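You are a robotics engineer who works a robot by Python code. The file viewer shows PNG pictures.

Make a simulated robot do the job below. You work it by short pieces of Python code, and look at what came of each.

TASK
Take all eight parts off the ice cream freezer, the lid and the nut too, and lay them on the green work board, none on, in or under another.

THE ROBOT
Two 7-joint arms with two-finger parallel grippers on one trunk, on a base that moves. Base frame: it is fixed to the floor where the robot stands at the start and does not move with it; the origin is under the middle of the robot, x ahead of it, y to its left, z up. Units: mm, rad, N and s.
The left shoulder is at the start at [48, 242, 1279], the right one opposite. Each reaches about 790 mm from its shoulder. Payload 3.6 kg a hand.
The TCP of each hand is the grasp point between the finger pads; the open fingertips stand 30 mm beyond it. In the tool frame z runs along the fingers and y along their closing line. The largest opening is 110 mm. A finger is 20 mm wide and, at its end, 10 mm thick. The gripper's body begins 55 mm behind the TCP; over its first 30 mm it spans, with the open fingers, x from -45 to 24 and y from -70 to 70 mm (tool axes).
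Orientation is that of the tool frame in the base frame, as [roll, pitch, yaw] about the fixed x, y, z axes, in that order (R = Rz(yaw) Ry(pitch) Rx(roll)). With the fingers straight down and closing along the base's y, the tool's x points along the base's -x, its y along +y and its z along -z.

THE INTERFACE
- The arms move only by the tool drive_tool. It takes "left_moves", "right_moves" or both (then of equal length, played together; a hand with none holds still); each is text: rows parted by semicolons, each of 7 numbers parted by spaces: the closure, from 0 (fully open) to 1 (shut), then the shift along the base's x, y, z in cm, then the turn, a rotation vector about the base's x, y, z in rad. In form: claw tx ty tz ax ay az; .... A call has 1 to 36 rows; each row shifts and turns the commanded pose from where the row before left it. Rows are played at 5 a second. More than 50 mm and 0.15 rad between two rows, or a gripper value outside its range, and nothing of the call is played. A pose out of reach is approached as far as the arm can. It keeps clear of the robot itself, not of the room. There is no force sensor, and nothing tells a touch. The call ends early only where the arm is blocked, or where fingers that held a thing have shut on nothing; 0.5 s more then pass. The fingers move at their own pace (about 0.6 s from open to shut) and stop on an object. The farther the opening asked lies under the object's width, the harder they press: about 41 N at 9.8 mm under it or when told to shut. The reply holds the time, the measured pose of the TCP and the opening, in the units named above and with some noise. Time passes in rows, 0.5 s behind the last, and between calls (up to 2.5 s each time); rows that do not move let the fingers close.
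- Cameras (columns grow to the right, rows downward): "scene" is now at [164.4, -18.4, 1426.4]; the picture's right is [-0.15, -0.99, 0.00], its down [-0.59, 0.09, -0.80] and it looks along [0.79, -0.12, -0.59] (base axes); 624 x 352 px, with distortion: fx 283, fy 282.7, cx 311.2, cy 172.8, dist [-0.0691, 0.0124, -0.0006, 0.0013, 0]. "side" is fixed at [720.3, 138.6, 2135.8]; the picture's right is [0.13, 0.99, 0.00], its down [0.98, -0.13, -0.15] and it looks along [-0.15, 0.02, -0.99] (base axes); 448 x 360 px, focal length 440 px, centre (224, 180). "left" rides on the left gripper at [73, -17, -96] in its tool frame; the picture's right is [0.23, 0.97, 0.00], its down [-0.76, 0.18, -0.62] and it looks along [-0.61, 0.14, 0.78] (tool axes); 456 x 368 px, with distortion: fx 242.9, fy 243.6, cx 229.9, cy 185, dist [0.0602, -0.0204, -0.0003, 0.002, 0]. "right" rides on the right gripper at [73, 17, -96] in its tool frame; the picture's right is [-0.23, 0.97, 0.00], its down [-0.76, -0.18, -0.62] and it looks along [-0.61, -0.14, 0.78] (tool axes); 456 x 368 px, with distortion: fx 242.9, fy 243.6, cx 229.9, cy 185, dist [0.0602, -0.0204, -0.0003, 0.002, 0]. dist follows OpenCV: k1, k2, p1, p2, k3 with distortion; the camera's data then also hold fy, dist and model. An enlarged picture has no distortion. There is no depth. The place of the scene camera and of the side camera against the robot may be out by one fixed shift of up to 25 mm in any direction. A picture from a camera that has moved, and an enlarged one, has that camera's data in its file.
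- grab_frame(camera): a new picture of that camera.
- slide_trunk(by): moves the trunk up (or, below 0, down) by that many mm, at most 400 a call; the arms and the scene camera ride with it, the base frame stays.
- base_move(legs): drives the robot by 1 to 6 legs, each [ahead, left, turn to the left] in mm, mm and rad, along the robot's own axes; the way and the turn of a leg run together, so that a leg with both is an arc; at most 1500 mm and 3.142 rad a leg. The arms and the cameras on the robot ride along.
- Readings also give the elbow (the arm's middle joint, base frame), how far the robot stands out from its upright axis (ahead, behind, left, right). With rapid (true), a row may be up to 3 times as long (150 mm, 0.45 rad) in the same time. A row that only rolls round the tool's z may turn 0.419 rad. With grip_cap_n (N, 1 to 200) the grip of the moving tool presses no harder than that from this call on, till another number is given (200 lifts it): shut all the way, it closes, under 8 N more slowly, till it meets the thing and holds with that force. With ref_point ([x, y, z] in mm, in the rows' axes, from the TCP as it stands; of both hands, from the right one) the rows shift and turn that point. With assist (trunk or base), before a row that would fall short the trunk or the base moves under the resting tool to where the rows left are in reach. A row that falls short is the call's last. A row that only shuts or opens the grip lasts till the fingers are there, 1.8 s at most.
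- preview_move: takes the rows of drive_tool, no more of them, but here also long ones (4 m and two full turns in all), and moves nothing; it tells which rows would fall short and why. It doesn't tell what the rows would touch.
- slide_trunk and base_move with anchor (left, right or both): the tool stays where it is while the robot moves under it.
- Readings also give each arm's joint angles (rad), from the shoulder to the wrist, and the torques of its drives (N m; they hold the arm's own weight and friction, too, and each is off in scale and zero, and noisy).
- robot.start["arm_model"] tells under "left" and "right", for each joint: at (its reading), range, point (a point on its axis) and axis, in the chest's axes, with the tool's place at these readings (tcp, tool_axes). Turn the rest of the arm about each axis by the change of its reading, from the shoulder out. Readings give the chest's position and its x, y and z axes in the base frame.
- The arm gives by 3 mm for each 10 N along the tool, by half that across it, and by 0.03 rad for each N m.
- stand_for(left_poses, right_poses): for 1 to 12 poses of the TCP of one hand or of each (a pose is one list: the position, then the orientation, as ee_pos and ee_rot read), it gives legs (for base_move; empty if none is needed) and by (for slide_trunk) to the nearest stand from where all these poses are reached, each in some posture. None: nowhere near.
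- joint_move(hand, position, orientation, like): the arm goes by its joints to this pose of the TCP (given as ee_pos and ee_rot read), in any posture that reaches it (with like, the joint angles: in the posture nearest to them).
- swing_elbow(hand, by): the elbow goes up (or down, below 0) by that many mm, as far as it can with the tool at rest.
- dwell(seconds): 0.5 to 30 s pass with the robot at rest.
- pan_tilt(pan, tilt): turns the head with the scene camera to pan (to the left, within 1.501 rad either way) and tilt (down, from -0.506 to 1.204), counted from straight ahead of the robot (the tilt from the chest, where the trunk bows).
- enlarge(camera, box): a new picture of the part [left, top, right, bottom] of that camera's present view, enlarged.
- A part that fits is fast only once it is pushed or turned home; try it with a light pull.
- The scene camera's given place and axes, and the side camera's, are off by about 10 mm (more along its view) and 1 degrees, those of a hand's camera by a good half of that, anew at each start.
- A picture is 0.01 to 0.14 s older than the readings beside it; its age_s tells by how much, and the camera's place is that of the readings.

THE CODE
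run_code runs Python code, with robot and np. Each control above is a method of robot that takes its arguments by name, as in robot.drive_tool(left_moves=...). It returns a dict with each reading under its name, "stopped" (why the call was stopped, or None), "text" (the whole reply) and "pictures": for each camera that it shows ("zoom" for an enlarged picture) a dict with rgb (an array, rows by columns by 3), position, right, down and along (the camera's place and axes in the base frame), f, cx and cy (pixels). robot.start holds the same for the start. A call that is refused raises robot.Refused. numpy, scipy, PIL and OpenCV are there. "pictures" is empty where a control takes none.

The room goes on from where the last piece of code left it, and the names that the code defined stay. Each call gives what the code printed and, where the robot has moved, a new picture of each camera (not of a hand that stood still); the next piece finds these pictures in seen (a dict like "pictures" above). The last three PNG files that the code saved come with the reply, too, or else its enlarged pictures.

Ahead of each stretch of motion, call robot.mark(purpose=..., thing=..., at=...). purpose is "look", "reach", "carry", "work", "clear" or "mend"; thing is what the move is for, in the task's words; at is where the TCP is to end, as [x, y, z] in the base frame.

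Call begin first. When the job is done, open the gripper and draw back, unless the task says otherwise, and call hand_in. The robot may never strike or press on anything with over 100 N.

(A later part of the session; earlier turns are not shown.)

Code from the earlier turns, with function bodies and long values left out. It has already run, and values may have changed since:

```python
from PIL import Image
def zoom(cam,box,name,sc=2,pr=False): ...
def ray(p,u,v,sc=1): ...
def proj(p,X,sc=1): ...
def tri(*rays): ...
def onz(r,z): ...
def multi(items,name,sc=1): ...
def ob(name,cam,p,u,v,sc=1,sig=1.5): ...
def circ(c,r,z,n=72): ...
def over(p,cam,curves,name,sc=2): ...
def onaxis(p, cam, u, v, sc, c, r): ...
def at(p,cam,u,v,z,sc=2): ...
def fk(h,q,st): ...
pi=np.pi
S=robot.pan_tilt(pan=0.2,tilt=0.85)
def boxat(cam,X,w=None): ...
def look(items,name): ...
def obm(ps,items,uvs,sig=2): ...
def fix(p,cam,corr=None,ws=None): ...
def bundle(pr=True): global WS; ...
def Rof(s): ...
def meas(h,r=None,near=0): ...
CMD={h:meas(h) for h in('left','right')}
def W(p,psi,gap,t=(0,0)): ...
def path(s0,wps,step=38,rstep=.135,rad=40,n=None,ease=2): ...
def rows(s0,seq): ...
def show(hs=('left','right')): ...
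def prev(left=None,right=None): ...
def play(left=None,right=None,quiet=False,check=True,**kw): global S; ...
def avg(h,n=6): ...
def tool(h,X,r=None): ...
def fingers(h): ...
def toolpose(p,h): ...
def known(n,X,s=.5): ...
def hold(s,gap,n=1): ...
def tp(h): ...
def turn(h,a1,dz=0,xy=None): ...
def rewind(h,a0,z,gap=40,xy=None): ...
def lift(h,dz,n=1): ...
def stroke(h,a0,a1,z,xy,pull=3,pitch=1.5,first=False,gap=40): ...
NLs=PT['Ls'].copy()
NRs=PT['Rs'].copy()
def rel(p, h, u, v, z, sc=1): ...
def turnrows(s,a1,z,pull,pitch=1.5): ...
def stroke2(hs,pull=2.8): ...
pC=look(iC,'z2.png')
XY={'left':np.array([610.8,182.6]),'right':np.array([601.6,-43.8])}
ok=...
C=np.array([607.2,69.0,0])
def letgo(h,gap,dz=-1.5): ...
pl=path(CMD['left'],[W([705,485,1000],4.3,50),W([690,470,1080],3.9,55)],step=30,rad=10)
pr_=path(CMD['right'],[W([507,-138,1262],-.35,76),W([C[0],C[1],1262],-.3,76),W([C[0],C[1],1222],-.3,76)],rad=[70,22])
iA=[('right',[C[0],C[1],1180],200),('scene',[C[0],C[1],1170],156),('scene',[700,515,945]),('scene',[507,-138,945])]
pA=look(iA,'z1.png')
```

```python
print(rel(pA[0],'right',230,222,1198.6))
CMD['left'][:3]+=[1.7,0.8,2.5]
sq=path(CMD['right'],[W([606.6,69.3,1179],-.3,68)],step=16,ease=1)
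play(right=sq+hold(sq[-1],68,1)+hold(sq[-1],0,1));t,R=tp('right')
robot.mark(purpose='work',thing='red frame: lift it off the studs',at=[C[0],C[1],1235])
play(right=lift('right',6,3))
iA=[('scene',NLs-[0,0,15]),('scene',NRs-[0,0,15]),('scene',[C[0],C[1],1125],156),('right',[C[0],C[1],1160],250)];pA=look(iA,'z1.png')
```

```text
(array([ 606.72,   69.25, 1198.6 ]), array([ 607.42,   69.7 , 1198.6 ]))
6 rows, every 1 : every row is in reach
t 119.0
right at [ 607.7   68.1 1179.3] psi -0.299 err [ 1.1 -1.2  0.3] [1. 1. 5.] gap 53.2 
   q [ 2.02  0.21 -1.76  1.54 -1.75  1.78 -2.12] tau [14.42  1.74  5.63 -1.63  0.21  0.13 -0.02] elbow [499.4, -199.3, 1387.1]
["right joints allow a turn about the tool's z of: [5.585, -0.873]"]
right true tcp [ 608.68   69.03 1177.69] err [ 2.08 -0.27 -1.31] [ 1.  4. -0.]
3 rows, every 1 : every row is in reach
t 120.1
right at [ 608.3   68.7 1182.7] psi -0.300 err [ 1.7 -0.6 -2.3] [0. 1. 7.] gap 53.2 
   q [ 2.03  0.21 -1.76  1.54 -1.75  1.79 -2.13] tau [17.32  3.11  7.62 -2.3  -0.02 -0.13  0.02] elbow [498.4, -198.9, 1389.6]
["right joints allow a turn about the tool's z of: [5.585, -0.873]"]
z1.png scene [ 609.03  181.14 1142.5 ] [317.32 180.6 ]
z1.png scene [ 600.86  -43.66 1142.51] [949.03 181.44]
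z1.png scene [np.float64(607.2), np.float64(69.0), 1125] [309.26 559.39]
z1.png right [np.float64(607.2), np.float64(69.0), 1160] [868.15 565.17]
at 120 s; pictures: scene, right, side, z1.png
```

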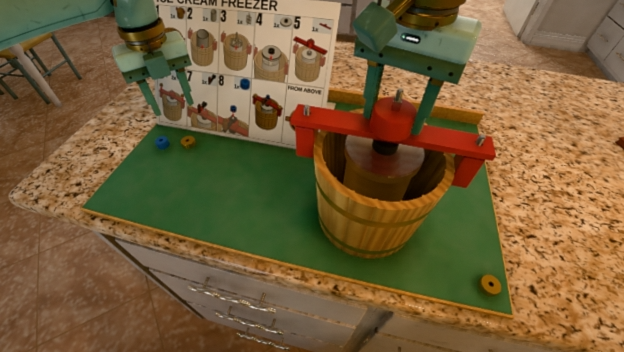

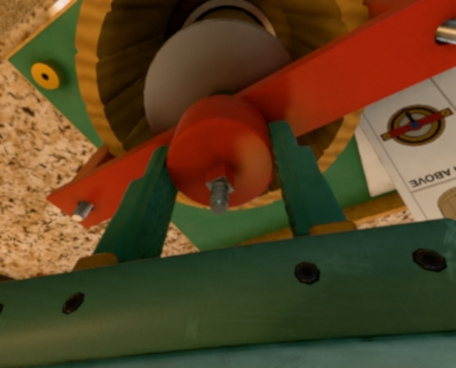

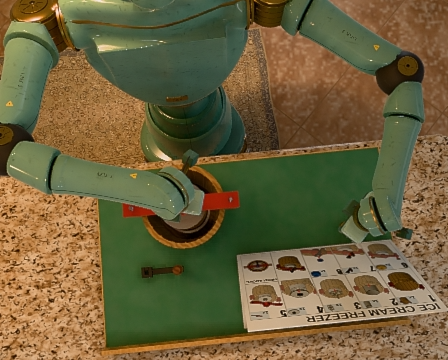

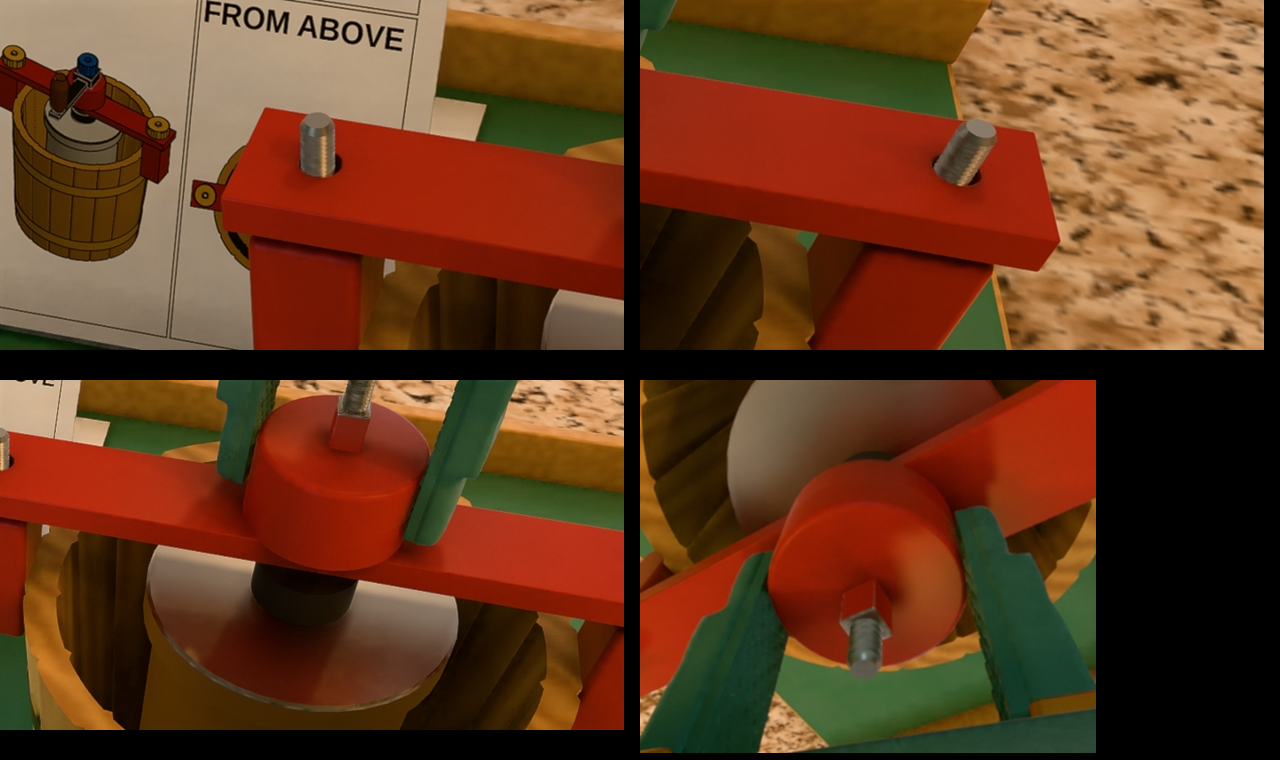

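```python
play(right=path(CMD['right'],[W([606.6,69.5,1245],-.3,0)],step=10,ease=1))
iA=[('scene',[C[0],C[1],1150],250),('scene',[C[0],C[1],1135]),('side',[C[0],C[1],1125],156),('right',[C[0],C[1],1130],200)];pA=look(iA,'z1.png')
```

```text
8 rows, every 1 : every row is in reach
t 121.9
right at [ 607.9   67.7 1245. ] psi -0.299 err [ 1.3 -1.8  0. ] [1. 2. 5.] gap 53.2 
   q [ 2.15  0.2  -1.74  1.45 -1.69  1.91 -2.24] tau [16.32  3.59  7.35 -3.04  0.05  0.02  0.01] elbow [485.4, -196.2, 1420.4]
["right joints allow a turn about the tool's z of: [5.76, -0.698]"]
z1.png scene [np.float64(607.2), np.float64(69.0), 1150] [304.77 181.67]
z1.png scene [np.float64(607.2), np.float64(69.0), 1135] [949.6  180.36]
z1.png side [np.float64(607.2), np.float64(69.0), 1125] [226.65 561.27]
z1.png right [np.float64(607.2), np.float64(69.0), 1130] [868.48 564.87]
at 122 s; pictures: scene, right, side, z1.png
```

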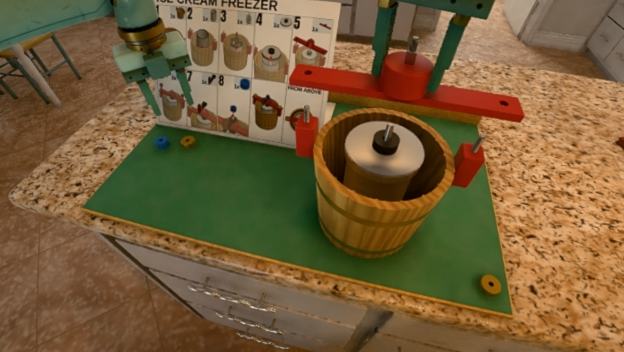

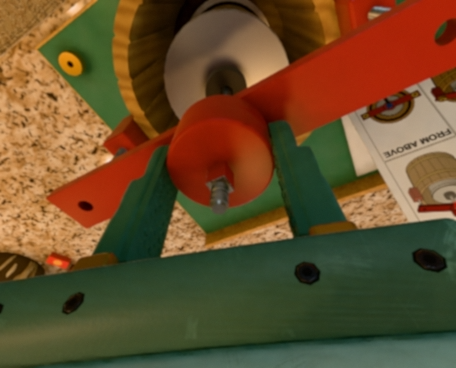

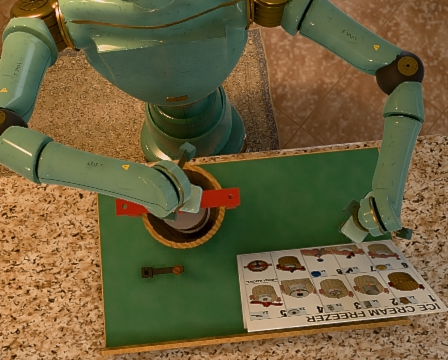

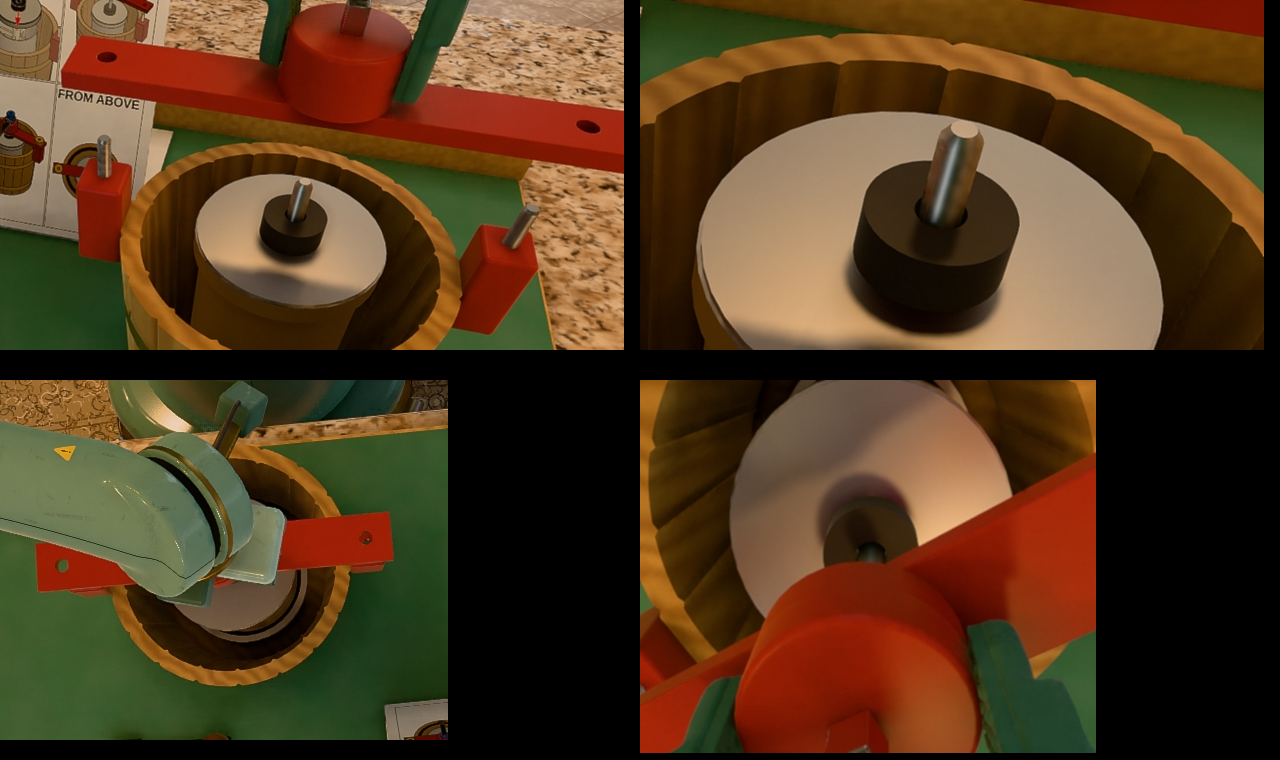

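```python
print('shaft top',onaxis(pA[1],'scene',964-640,129,1,C,0),'knob top',onaxis(pA[1],'scene',942-640,212,1,C,0))
print('knob r',[np.linalg.norm(at(pA[1],'scene',u-640,v,1130,1)[:2]-C[:2]) for u,v in[(863,205),(1019,222)]],'knob bottom',onaxis(pA[1],'scene',925-640,312,1,C,17))
robot.mark(purpose='carry',thing='red frame to the green board',at=[690,-135,979])
pr_=path(CMD['right'],[W([690,-135,1243],-1.87,0),W([690,-135,988],-1.87,0)],rstep=.14,step=34,rad=30)
pr_+=[W([690,-135,z],-1.87,0) for z in(982.5,979.5,978.5)]
pl=path(CMD['left'],[W([650,330,1245],3.5,56),W([C[0],C[1],1245],3.1,56),W([C[0],C[1],1190],3.1,56)],rad=[80,28],n=len(pr_)-5)
pl=hold(CMD['left'],55,5)+pl
play(left=pl,right=pr_)
iA=[('side',[690,-135,945],140),('scene',[640,-135,945],200),('left',[C[0],C[1],1135],152),('scene',[C[0],C[1],1140],130)];pA=look(iA,'z1.png')
```

```text
shaft top [ 607.2    69.02 1150.11] knob top [ 607.16   68.7  1125.27]
knob r [np.float64(19.65714413085172), np.float64(17.61364238028766)] knob bottom [ 590.21   68.58 1108.85]
24 rows, every 1 : every row is in reach
t 128.0
left at [ 606.9   70.7 1189.3] psi 3.103 err [-0.3  1.7 -0.7] [ 3. -2.  1.] gap 55.7 
   q [ 1.86  0.16 -1.52  1.48 -2.06  2.06  0.6 ] tau [11.86  0.09  6.72 -0.65 -0.14 -0.02  0.1 ] elbow [511.6, 343.8, 1344.5]
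right at [ 692.  -134.6  979.5] psi -1.868 err [2.  0.4 1. ] [ 2.  6. -4.] gap 53.2 
   q [ 1.62  0.6  -1.89  1.41 -1.96  1.47 -0.89] tau [17.21 -0.15  6.39  0.11  0.23  0.13 -0.02] elbow [480.5, -313.9, 1265.0]
["left joints allow a turn about the tool's z of: [3.665, -2.793]", "right joints allow a turn about the tool's z of: [4.189, -2.094]"]
z1.png side [690, -135, 945] [224.65 181.07]
z1.png scene [640, -135, 945] [940.46 171.35]
z1.png left [np.float64(607.2), np.float64(69.0), 1135] [228.56 565.96]
z1.png scene [np.float64(607.2), np.float64(69.0), 1140] [950.59 560.07]
at 128 s; pictures: scene, right, left, side, z1.png
```

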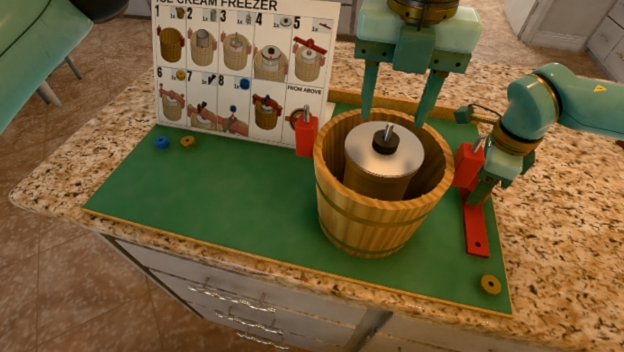

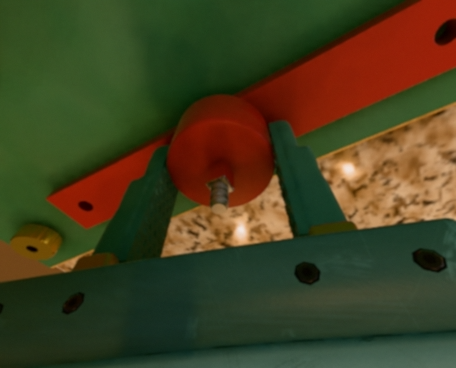

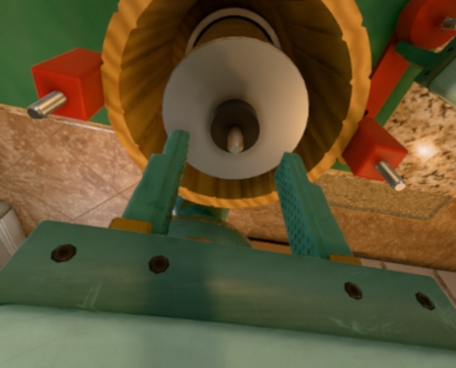

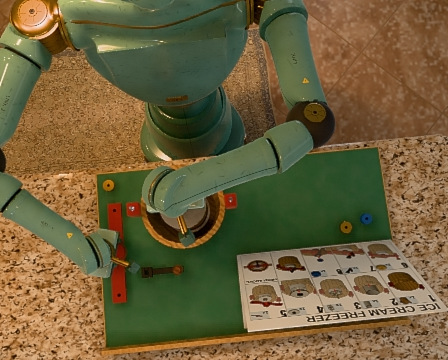

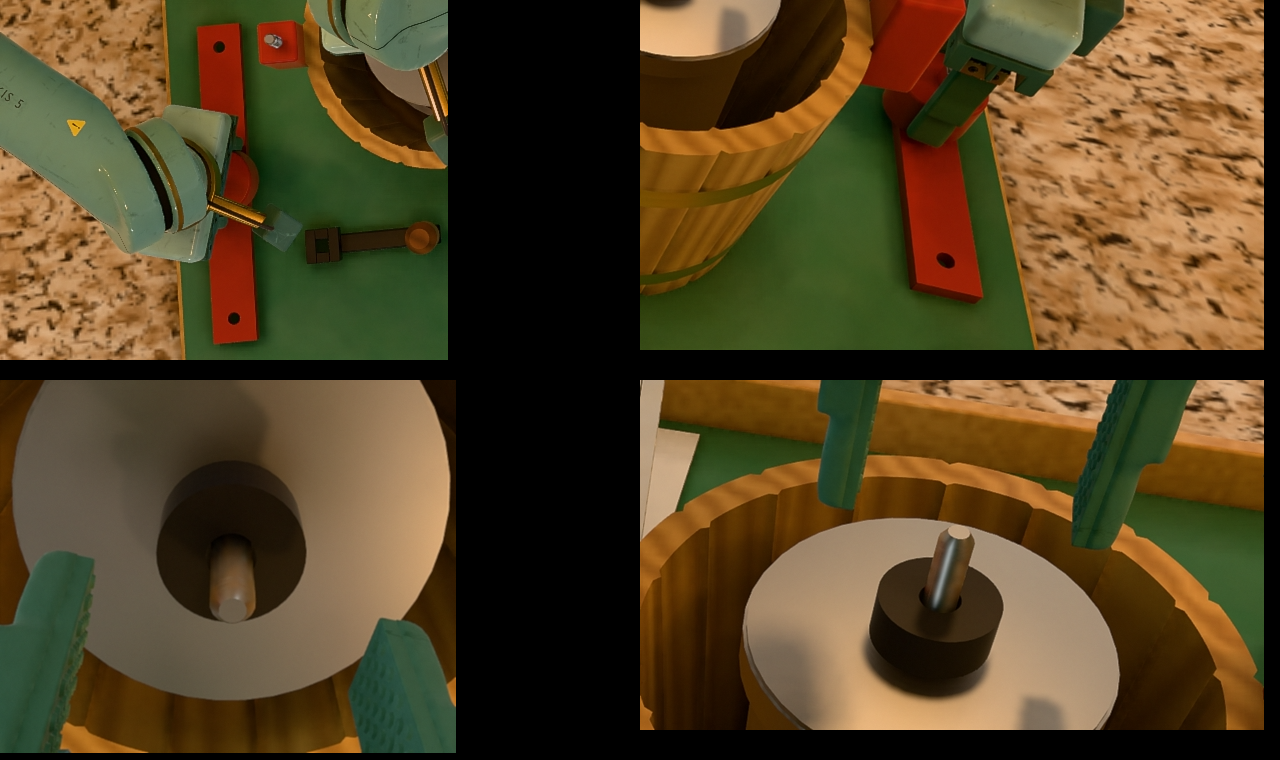

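```python
print('knob',tri(ray(fix(pA[2],'left'),231,552-380),ray(fix(pA[3],'scene'),940-640,602-380)))
print('shaft',tri(ray(fix(pA[2],'left'),232,610-380),ray(fix(pA[3],'scene'),959-640,532-380)))
print(rel(pA[2],'left',231,552-380,1125.5))
robot.mark(purpose='reach',thing='lid (by its knob); the right hand lets go of the frame',at=[607.2,68.8,1144.5])
lg=letgo('right',76,-1)
lg+=hold(lg[-1],76,1)
pr_=lg+path(lg[-1],[W([690,-135,1080],-1.87,76),W([660,-215,1240],-1.6,90),W([560,-215,1270],-1.3,100)],rad=[30,60])
sq=path(CMD['left'],[W([607.2,68.4,1144.5],3.1,54)],step=12,ease=1)
play(left=sq,right=pr_)
play(left=hold(CMD['left'],0,1));tp('left')
iA=[('scene',[C[0],C[1],1110],180),('scene',[C[0]-55,C[1],1095]),('left',[C[0],C[1],1120],250),('side',[690,-105,945],160)];pA0=look(iA,'z1.png')
robot.mark(purpose='work',thing='lid: lift it off the can',at=[607.2,68.8,1215])
play(left=lift('left',6,3))
pA=look(iA,'z2.png')
```

```text
knob (array([ 605.99,   68.47, 1125.18]), array([0.39, 0.39]))
shaft (array([ 605.7 ,   68.61, 1151.39]), array([0.48, 0.48]))
(array([ 607.18,   67.79, 1125.5 ]), array([ 606.11,   68.11, 1125.5 ]))
15 rows, every 1 : every row is in reach
t 131.5
left at [ 607.1   68.8 1143.5] psi 3.103 err [-0.1  0.4 -1. ] [ 3. -2. -1.] gap 55.7 
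   q [ 1.77  0.16 -1.55  1.51 -2.1   1.98  0.66] tau [11.82 -0.92  6.61 -0.34 -0.21 -0.09  0.08] elbow [517.4, 343.6, 1313.1]
right at [ 560.5 -216.1 1271.4] psi -1.301 err [ 0.5 -1.1  1.4] [-1.  5. -3.] gap 98.9 
   q [ 2.42  1.   -1.95  1.88 -1.84  2.13 -1.74] tau [10.12 -4.08  5.4  -2.38 -0.01  0.05 -0.08] elbow [352.5, -410.7, 1405.4]
["left joints allow a turn about the tool's z of: [3.665, -2.618]", "right joints allow a turn about the tool's z of: [5.061, -1.222]"]
1 rows, every 1 : every row is in reach
t 132.4
left at [ 607.4   67.7 1143.4] psi 3.104 err [ 0.2 -0.7 -1.1] [ 4. -4. -2.] gap 35.4 
   q [ 1.77  0.16 -1.55  1.52 -2.1   1.98  0.67] tau [12.05 -1.74  7.08 -0.5  -0.15 -0.14  0.02] elbow [517.8, 346.8, 1317.3]
["left joints allow a turn about the tool's z of: [3.665, -2.618]"]
left true tcp [ 605.81   67.69 1144.07] err [-1.39 -0.71 -0.43] [-5.  0.  4.]
z1.png scene [np.float64(607.2), np.float64(69.0), 1110] [307.45 179.25]
z1.png scene [np.float64(552.2), np.float64(69.0), 1095] [950.2  175.84]
z1.png left [np.float64(607.2), np.float64(69.0), 1120] [229.9 565. ]
z1.png side [690, -105, 945] [865.09 560.91]
3 rows, every 1 : every row is in reach
t 133.2
left at [ 606.5   68.  1148. ] psi 3.102 err [-0.7 -0.4 -2.5] [ 2. -2. -3.] gap 35.4 
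   q [ 1.78  0.16 -1.55  1.51 -2.1   1.98  0.66] tau [13.8  -0.78  8.39 -0.63 -0.24 -0.13  0.12] elbow [517.4, 344.6, 1320.3]
["left joints allow a turn about the tool's z of: [3.665, -2.618]"]
z2.png scene [np.float64(607.2), np.float64(69.0), 1110] [307.3  179.23]
z2.png scene [np.float64(552.2), np.float64(69.0), 1095] [949.93 175.94]
z2.png left [np.float64(607.2), np.float64(69.0), 1120] [229.47 564.99]
z2.png side [690, -105, 945] [865.09 560.91]
at 133 s; pictures: scene, right, left, side, z1.png, z2.png
```

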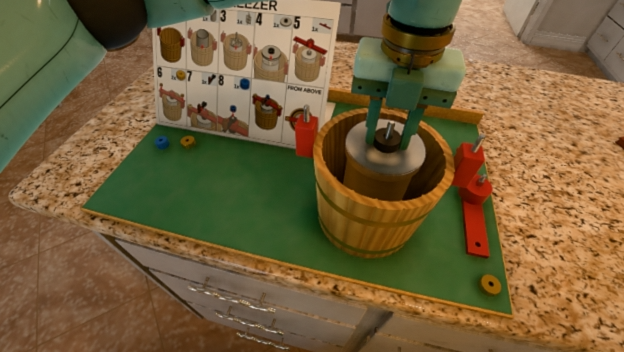

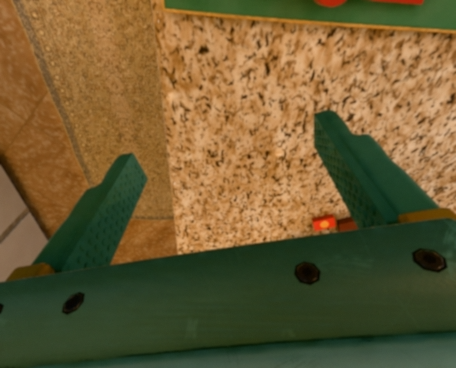

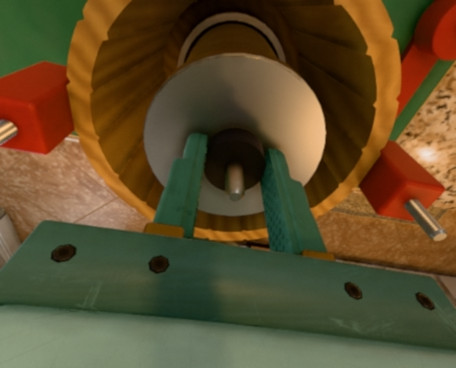

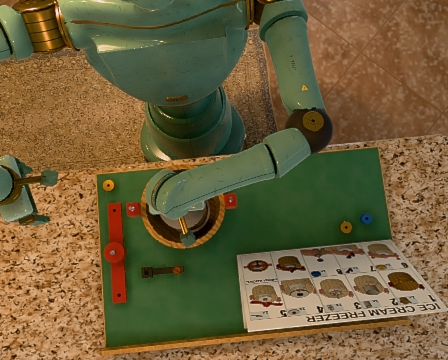

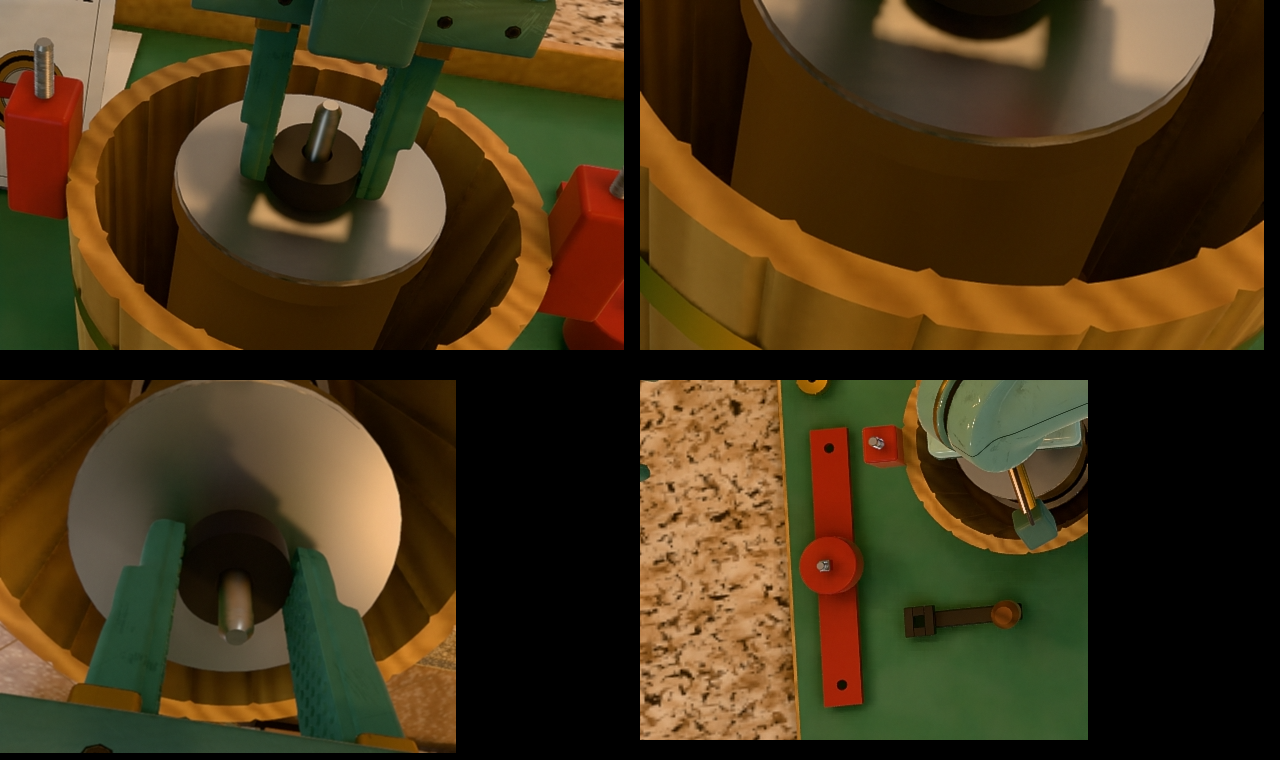

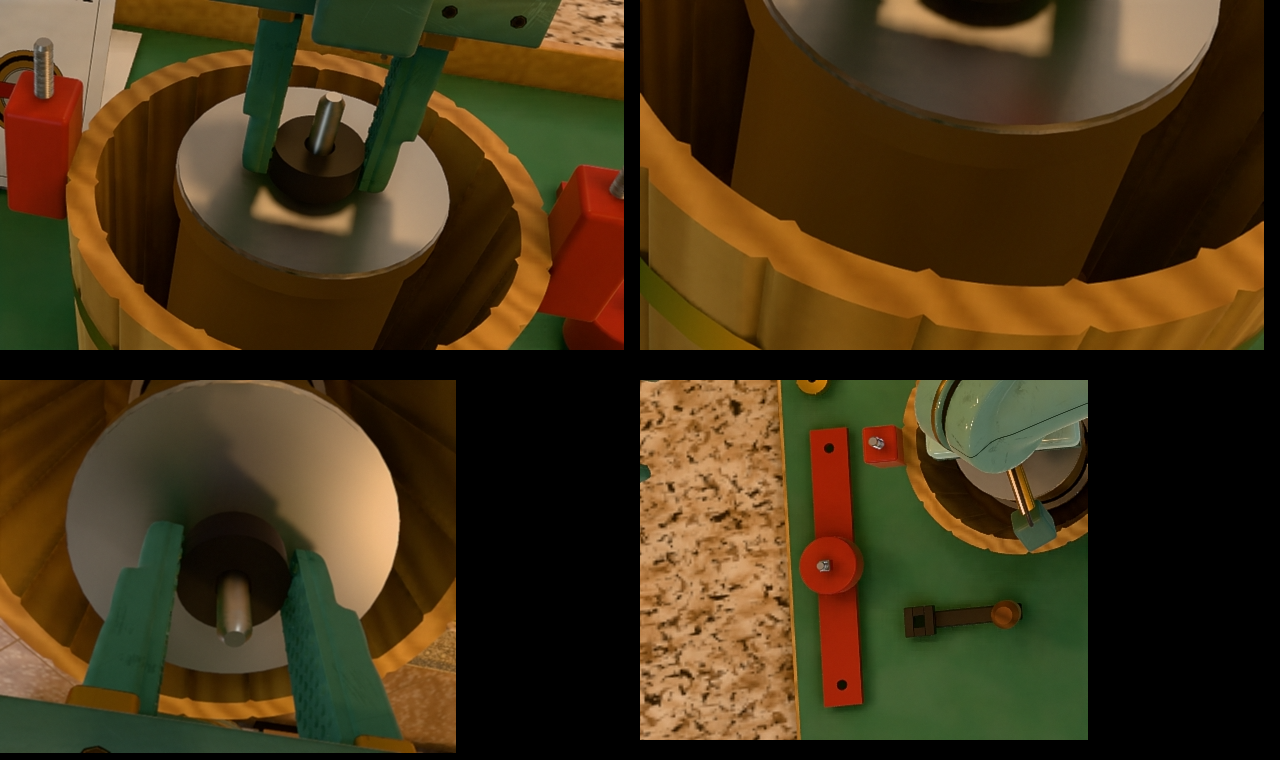

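```python
C=np.array([606.5,68.4,0])
def bright(name,g=0.55):
    im=np.array(Image.open(name)).astype(float)/255;Image.fromarray((im**g*255).astype(np.uint8)).save(name)
a=zoom('left',[160,0,300,113],'z1.png');bright('z1.png')
b=zoom('side',[155,180,230,240],'z2.png');bright('z2.png')
c=zoom('scene',[320,140,440,208],'z3.png');bright('z3.png')
```

```text
at 133 s; pictures: z1.png, z2.png, z3.png
```

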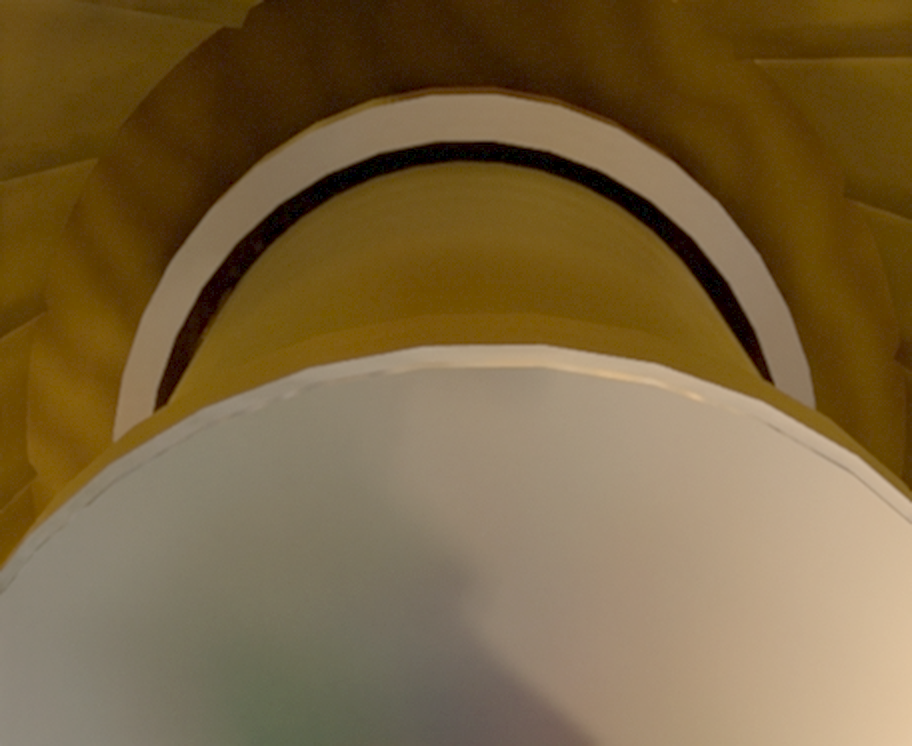

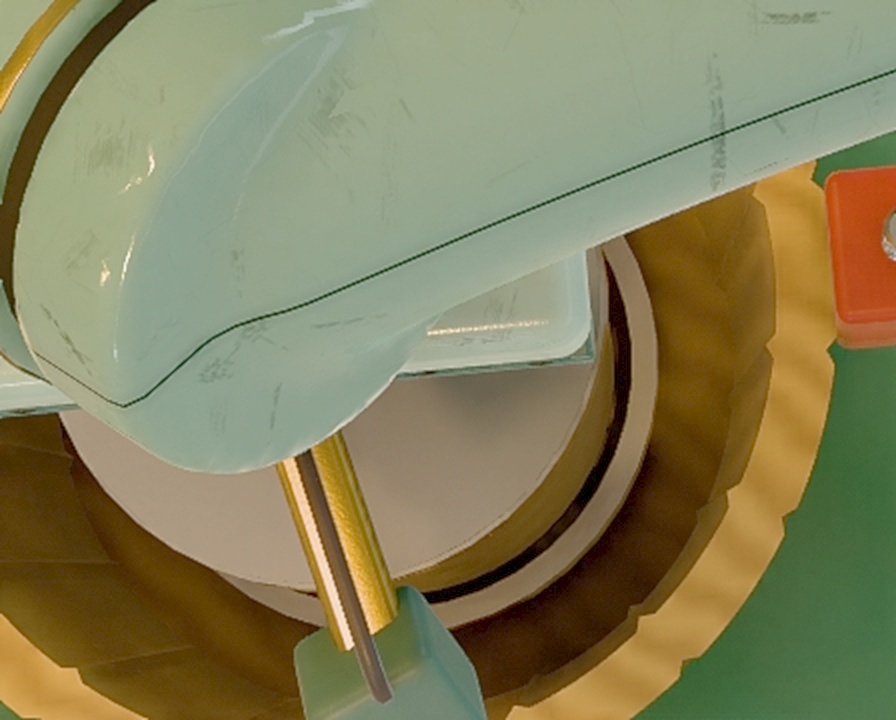

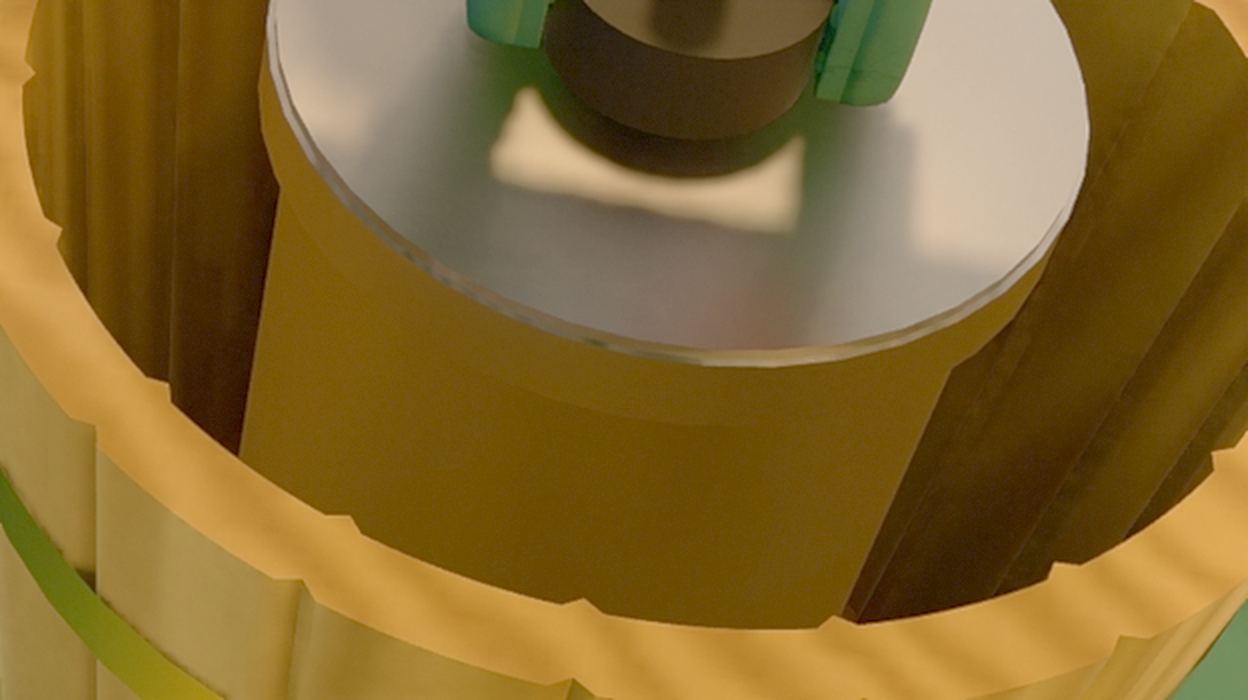

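```python
play(left=lift('left',11,3))
pA=look(iA[:3],'z2.png')
a=zoom('left',[160,0,300,113],'z1.png');bright('z1.png')
c=zoom('scene',[320,130,440,198],'z3.png');bright('z3.png')
```

```text
3 rows, every 1 : every row is in reach
t 134.2
left at [ 606.2   69.4 1160.6] psi 3.102 err [-1.   1.  -0.9] [ 2. -2. -3.] gap 35.4 
   q [ 1.81  0.16 -1.54  1.51 -2.08  2.    0.65] tau [13.76  0.08  8.35 -0.62 -0.17 -0.08  0.08] elbow [515.8, 343.5, 1326.0]
["left joints allow a turn about the tool's z of: [3.665, -2.793]"]
z2.png scene [np.float64(607.2), np.float64(69.0), 1110] [307.27 179.42]
z2.png scene [np.float64(552.2), np.float64(69.0), 1095] [949.85 176.37]
z2.png left [np.float64(607.2), np.float64(69.0), 1120] [229.61 565.36]
at 134 s; pictures: scene, left, side, z2.png, z1.png, z3.png
```

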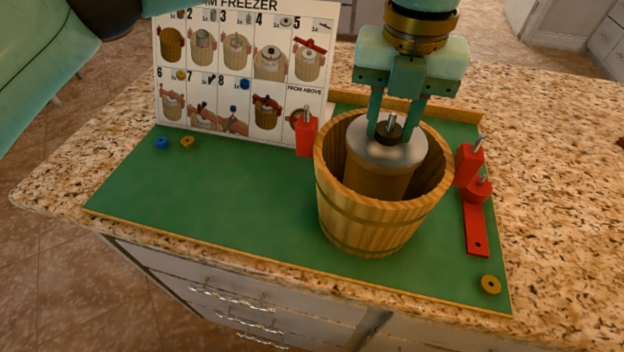

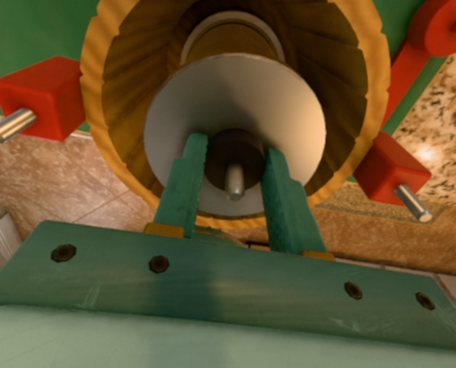

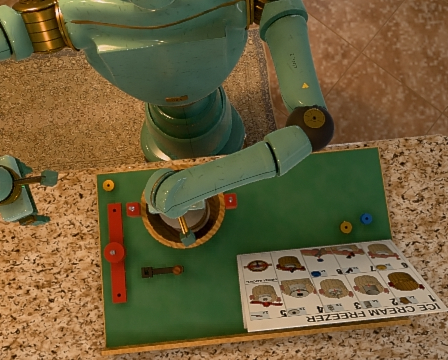

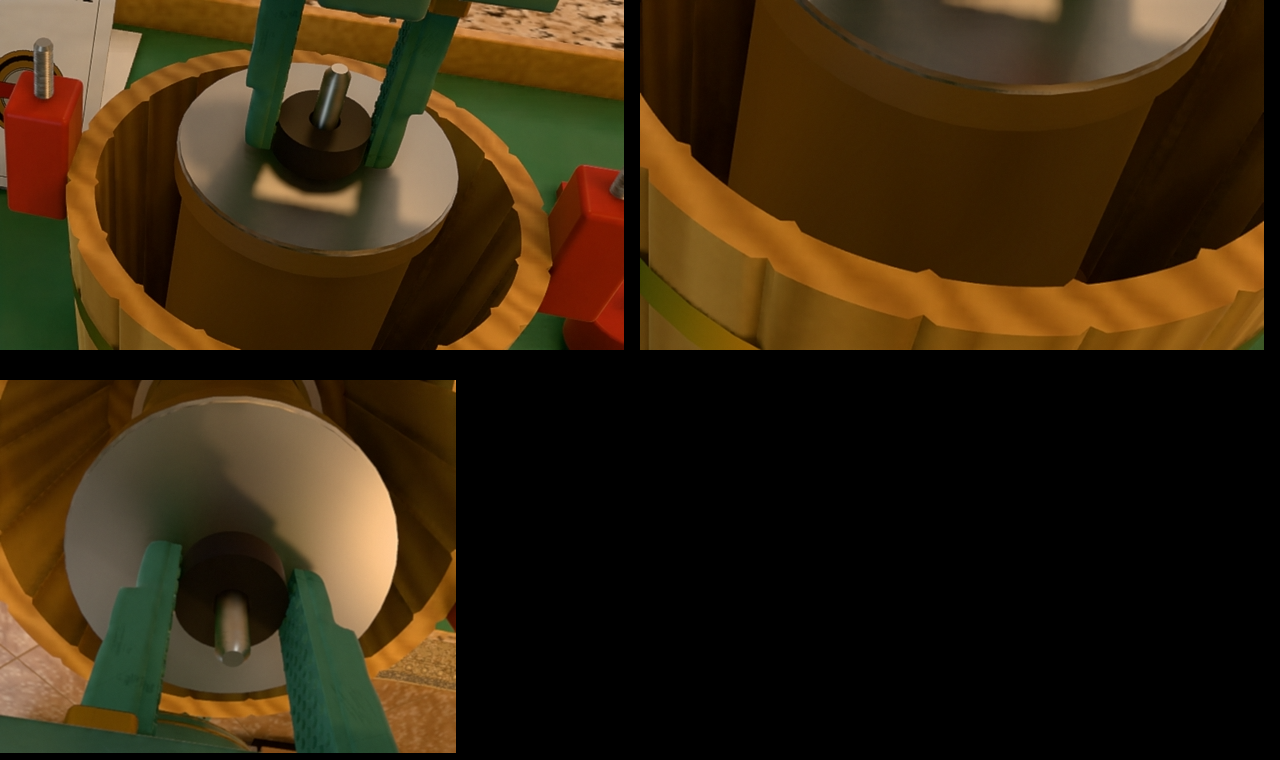

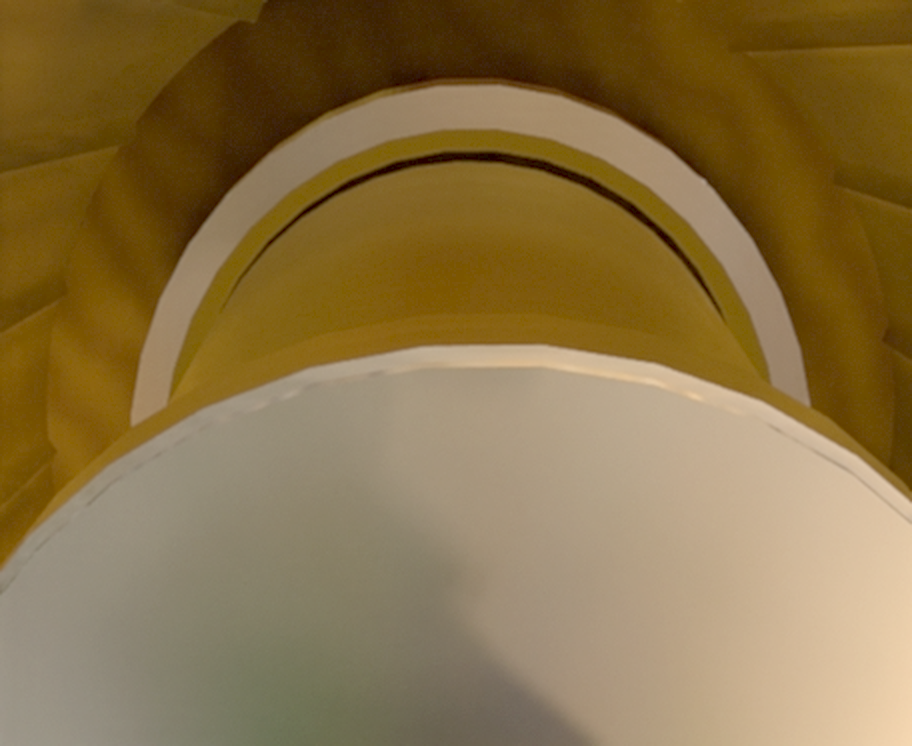

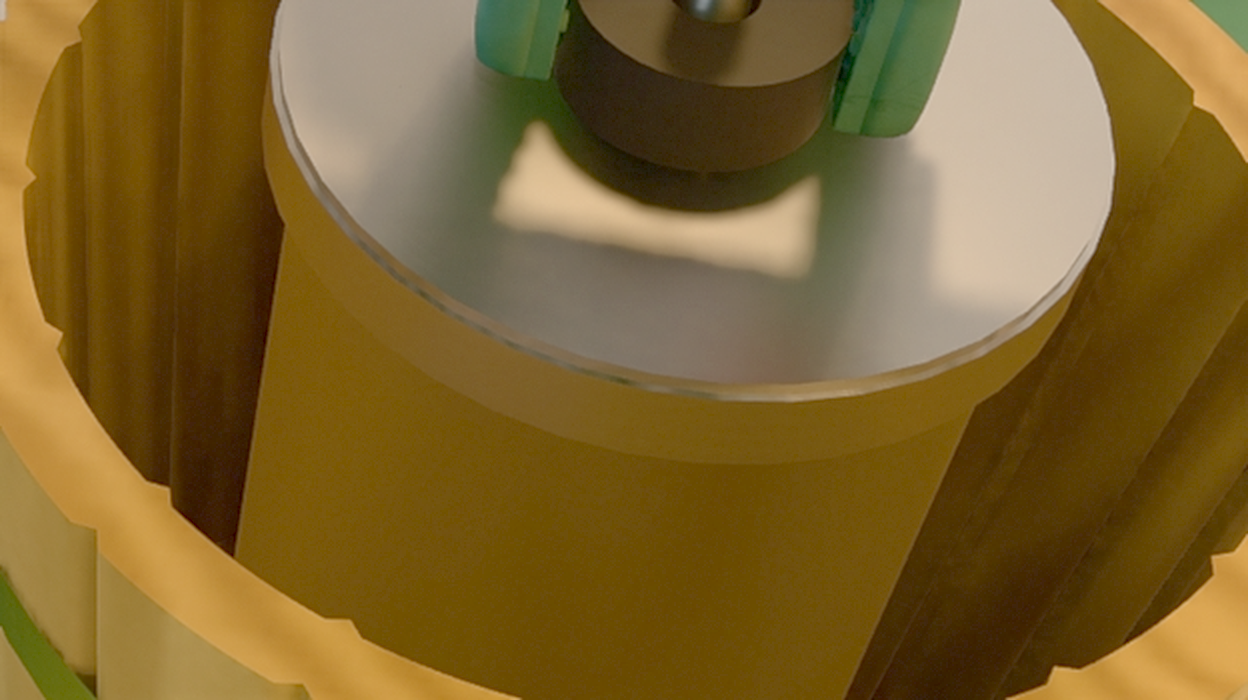

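```python
def tang(p,cam,u,v,c,sc=2):
    o,d=ray(fix(p,cam),u,v,sc);n=np.array([-d[1],d[0]]);n/=np.linalg.norm(n)
    tt=(np.array(c[:2])-o[:2])@d[:2]/(d[:2]@d[:2])
    return np.array([(o[:2]-c[:2])@n,(o+tt*d)[2]])
print([tang(c,'scene',u,v,C) for u,v in[(284,230),(237,553),(973,408),(846,700)]])
print('lid',[tang(c,'scene',u,v,C) for u,v in[(262,110),(1100,225)]], onaxis(c,'scene',740,464,2,C,56),onaxis(c,'scene',760,402,2,C,56))
def sidegrip(P,th,back=0,gap=110,beta=np.radians(15)):
    d=np.array([np.cos(th)*np.cos(beta),np.sin(th)*np.cos(beta),-np.sin(beta)]);k=pi/2-beta
    return W(np.array(P)-(18+back)*d,th-pi,gap,(k*np.sin(th),-k*np.cos(th)))
G=[606.3,68.5,1195]
pl=path(CMD['left'],[W([607.2,68.4,1288],3.1,0)],step=10,ease=3)
pr_=path(CMD['right'],[sidegrip(G,pi/2,130),sidegrip(G,pi/2,62)],rad=30,n=len(pl)+1)
prev(left=pl,right=pr_)
pr2=path(pr_[-1],[sidegrip(G,pi/2)],step=20)
prev(left=pl,right=pr_+pr2)
pl2=path(pl[-1],[W([607.2,68.4,1365],3.1,0),W([650,340,1330],2.6,0),W([678,360,990],2.4,0)])
pr3=path(pr2[-1],[sidegrip([606,68,1250],pi/2),sidegrip([850,-20,1250],pi/4),sidegrip([850,-20,1039],pi/4)])
prev(left=pl+hold(pl[-1],0,len(pr2)+1)+pl2,right=pr_+pr2+hold(pr2[-1],110,len(pl2))+pr3)
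```

```text
[array([  50.68, 1089.37]), array([  50.7 , 1013.33]), array([ -48.96, 1088.84]), array([ -48.96, 1019.12])]
lid [array([  56.07, 1113.08]), array([ -54.21, 1128.17])] [ 551.49   57.93 1114.74] [ 551.45   58.12 1126.42]
17 rows, every 1 : every row is in reach
23 rows, every 1 : every row is in reach
61 rows, every 2 : every row is in reach
at 134 s; pictures: scene, side
```

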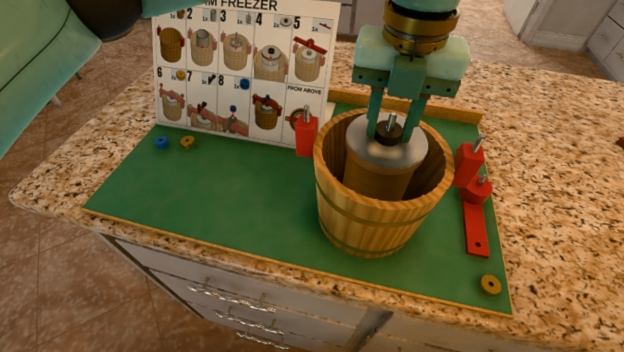

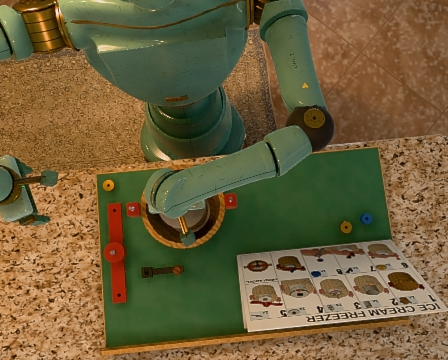

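```python
robot.mark(purpose='reach',thing='can (right hand from the side, while the left raises it by the lid)',at=[606.3,51,1200])
play(left=pl,right=pr_)
iA=[('scene',[606,68,1200],220),('right',[606,68,1200],456),('side',[606,40,1200],110)];pA=look(iA,'z1.png')
a=zoom(*boxat('right',[606,68,1200],400),'z2.png');over(a,'right',fingers('right')+[circ(G,49.8,z) for z in(1195,1140,1090)],'z2.png')
```

```text
17 rows, every 1 : every row is in reach
t 138.0
left at [ 608.8   70.5 1287.5] psi 3.104 err [ 1.6  2.1 -0.5] [ 4. -1. -2.] gap 35.4 
   q [ 2.08  0.11 -1.53  1.3  -1.95  2.2   0.43] tau [13.05  1.7   7.53 -2.27 -0.19 -0.1   0.06] elbow [491.8, 325.9, 1410.4]
right at [ 607.4   -9.5 1215.7] psi -1.568 err [ 1.1  -0.73 -0.01] [2. 4. 2.] gap 108.0 
   q [ 1.56  0.97 -1.5   1.88 -0.68  0.83 -1.45] tau [12.62  1.47  6.85  0.79  0.61 -0.18  0.01] elbow [407.0, -403.2, 1261.9]
["left joints allow a turn about the tool's z of: [3.491, -2.967]", "right joints allow a turn about the tool's z of: [5.411, -1.745]"]
z1.png scene [606, 68, 1200] [303.63 181.71]
z1.png right [606, 68, 1200] [860.77 107.54]
z1.png side [606, 40, 1200] [227.95 561.35]
at 138 s; pictures: scene, right, left, side, z1.png, z2.png
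```

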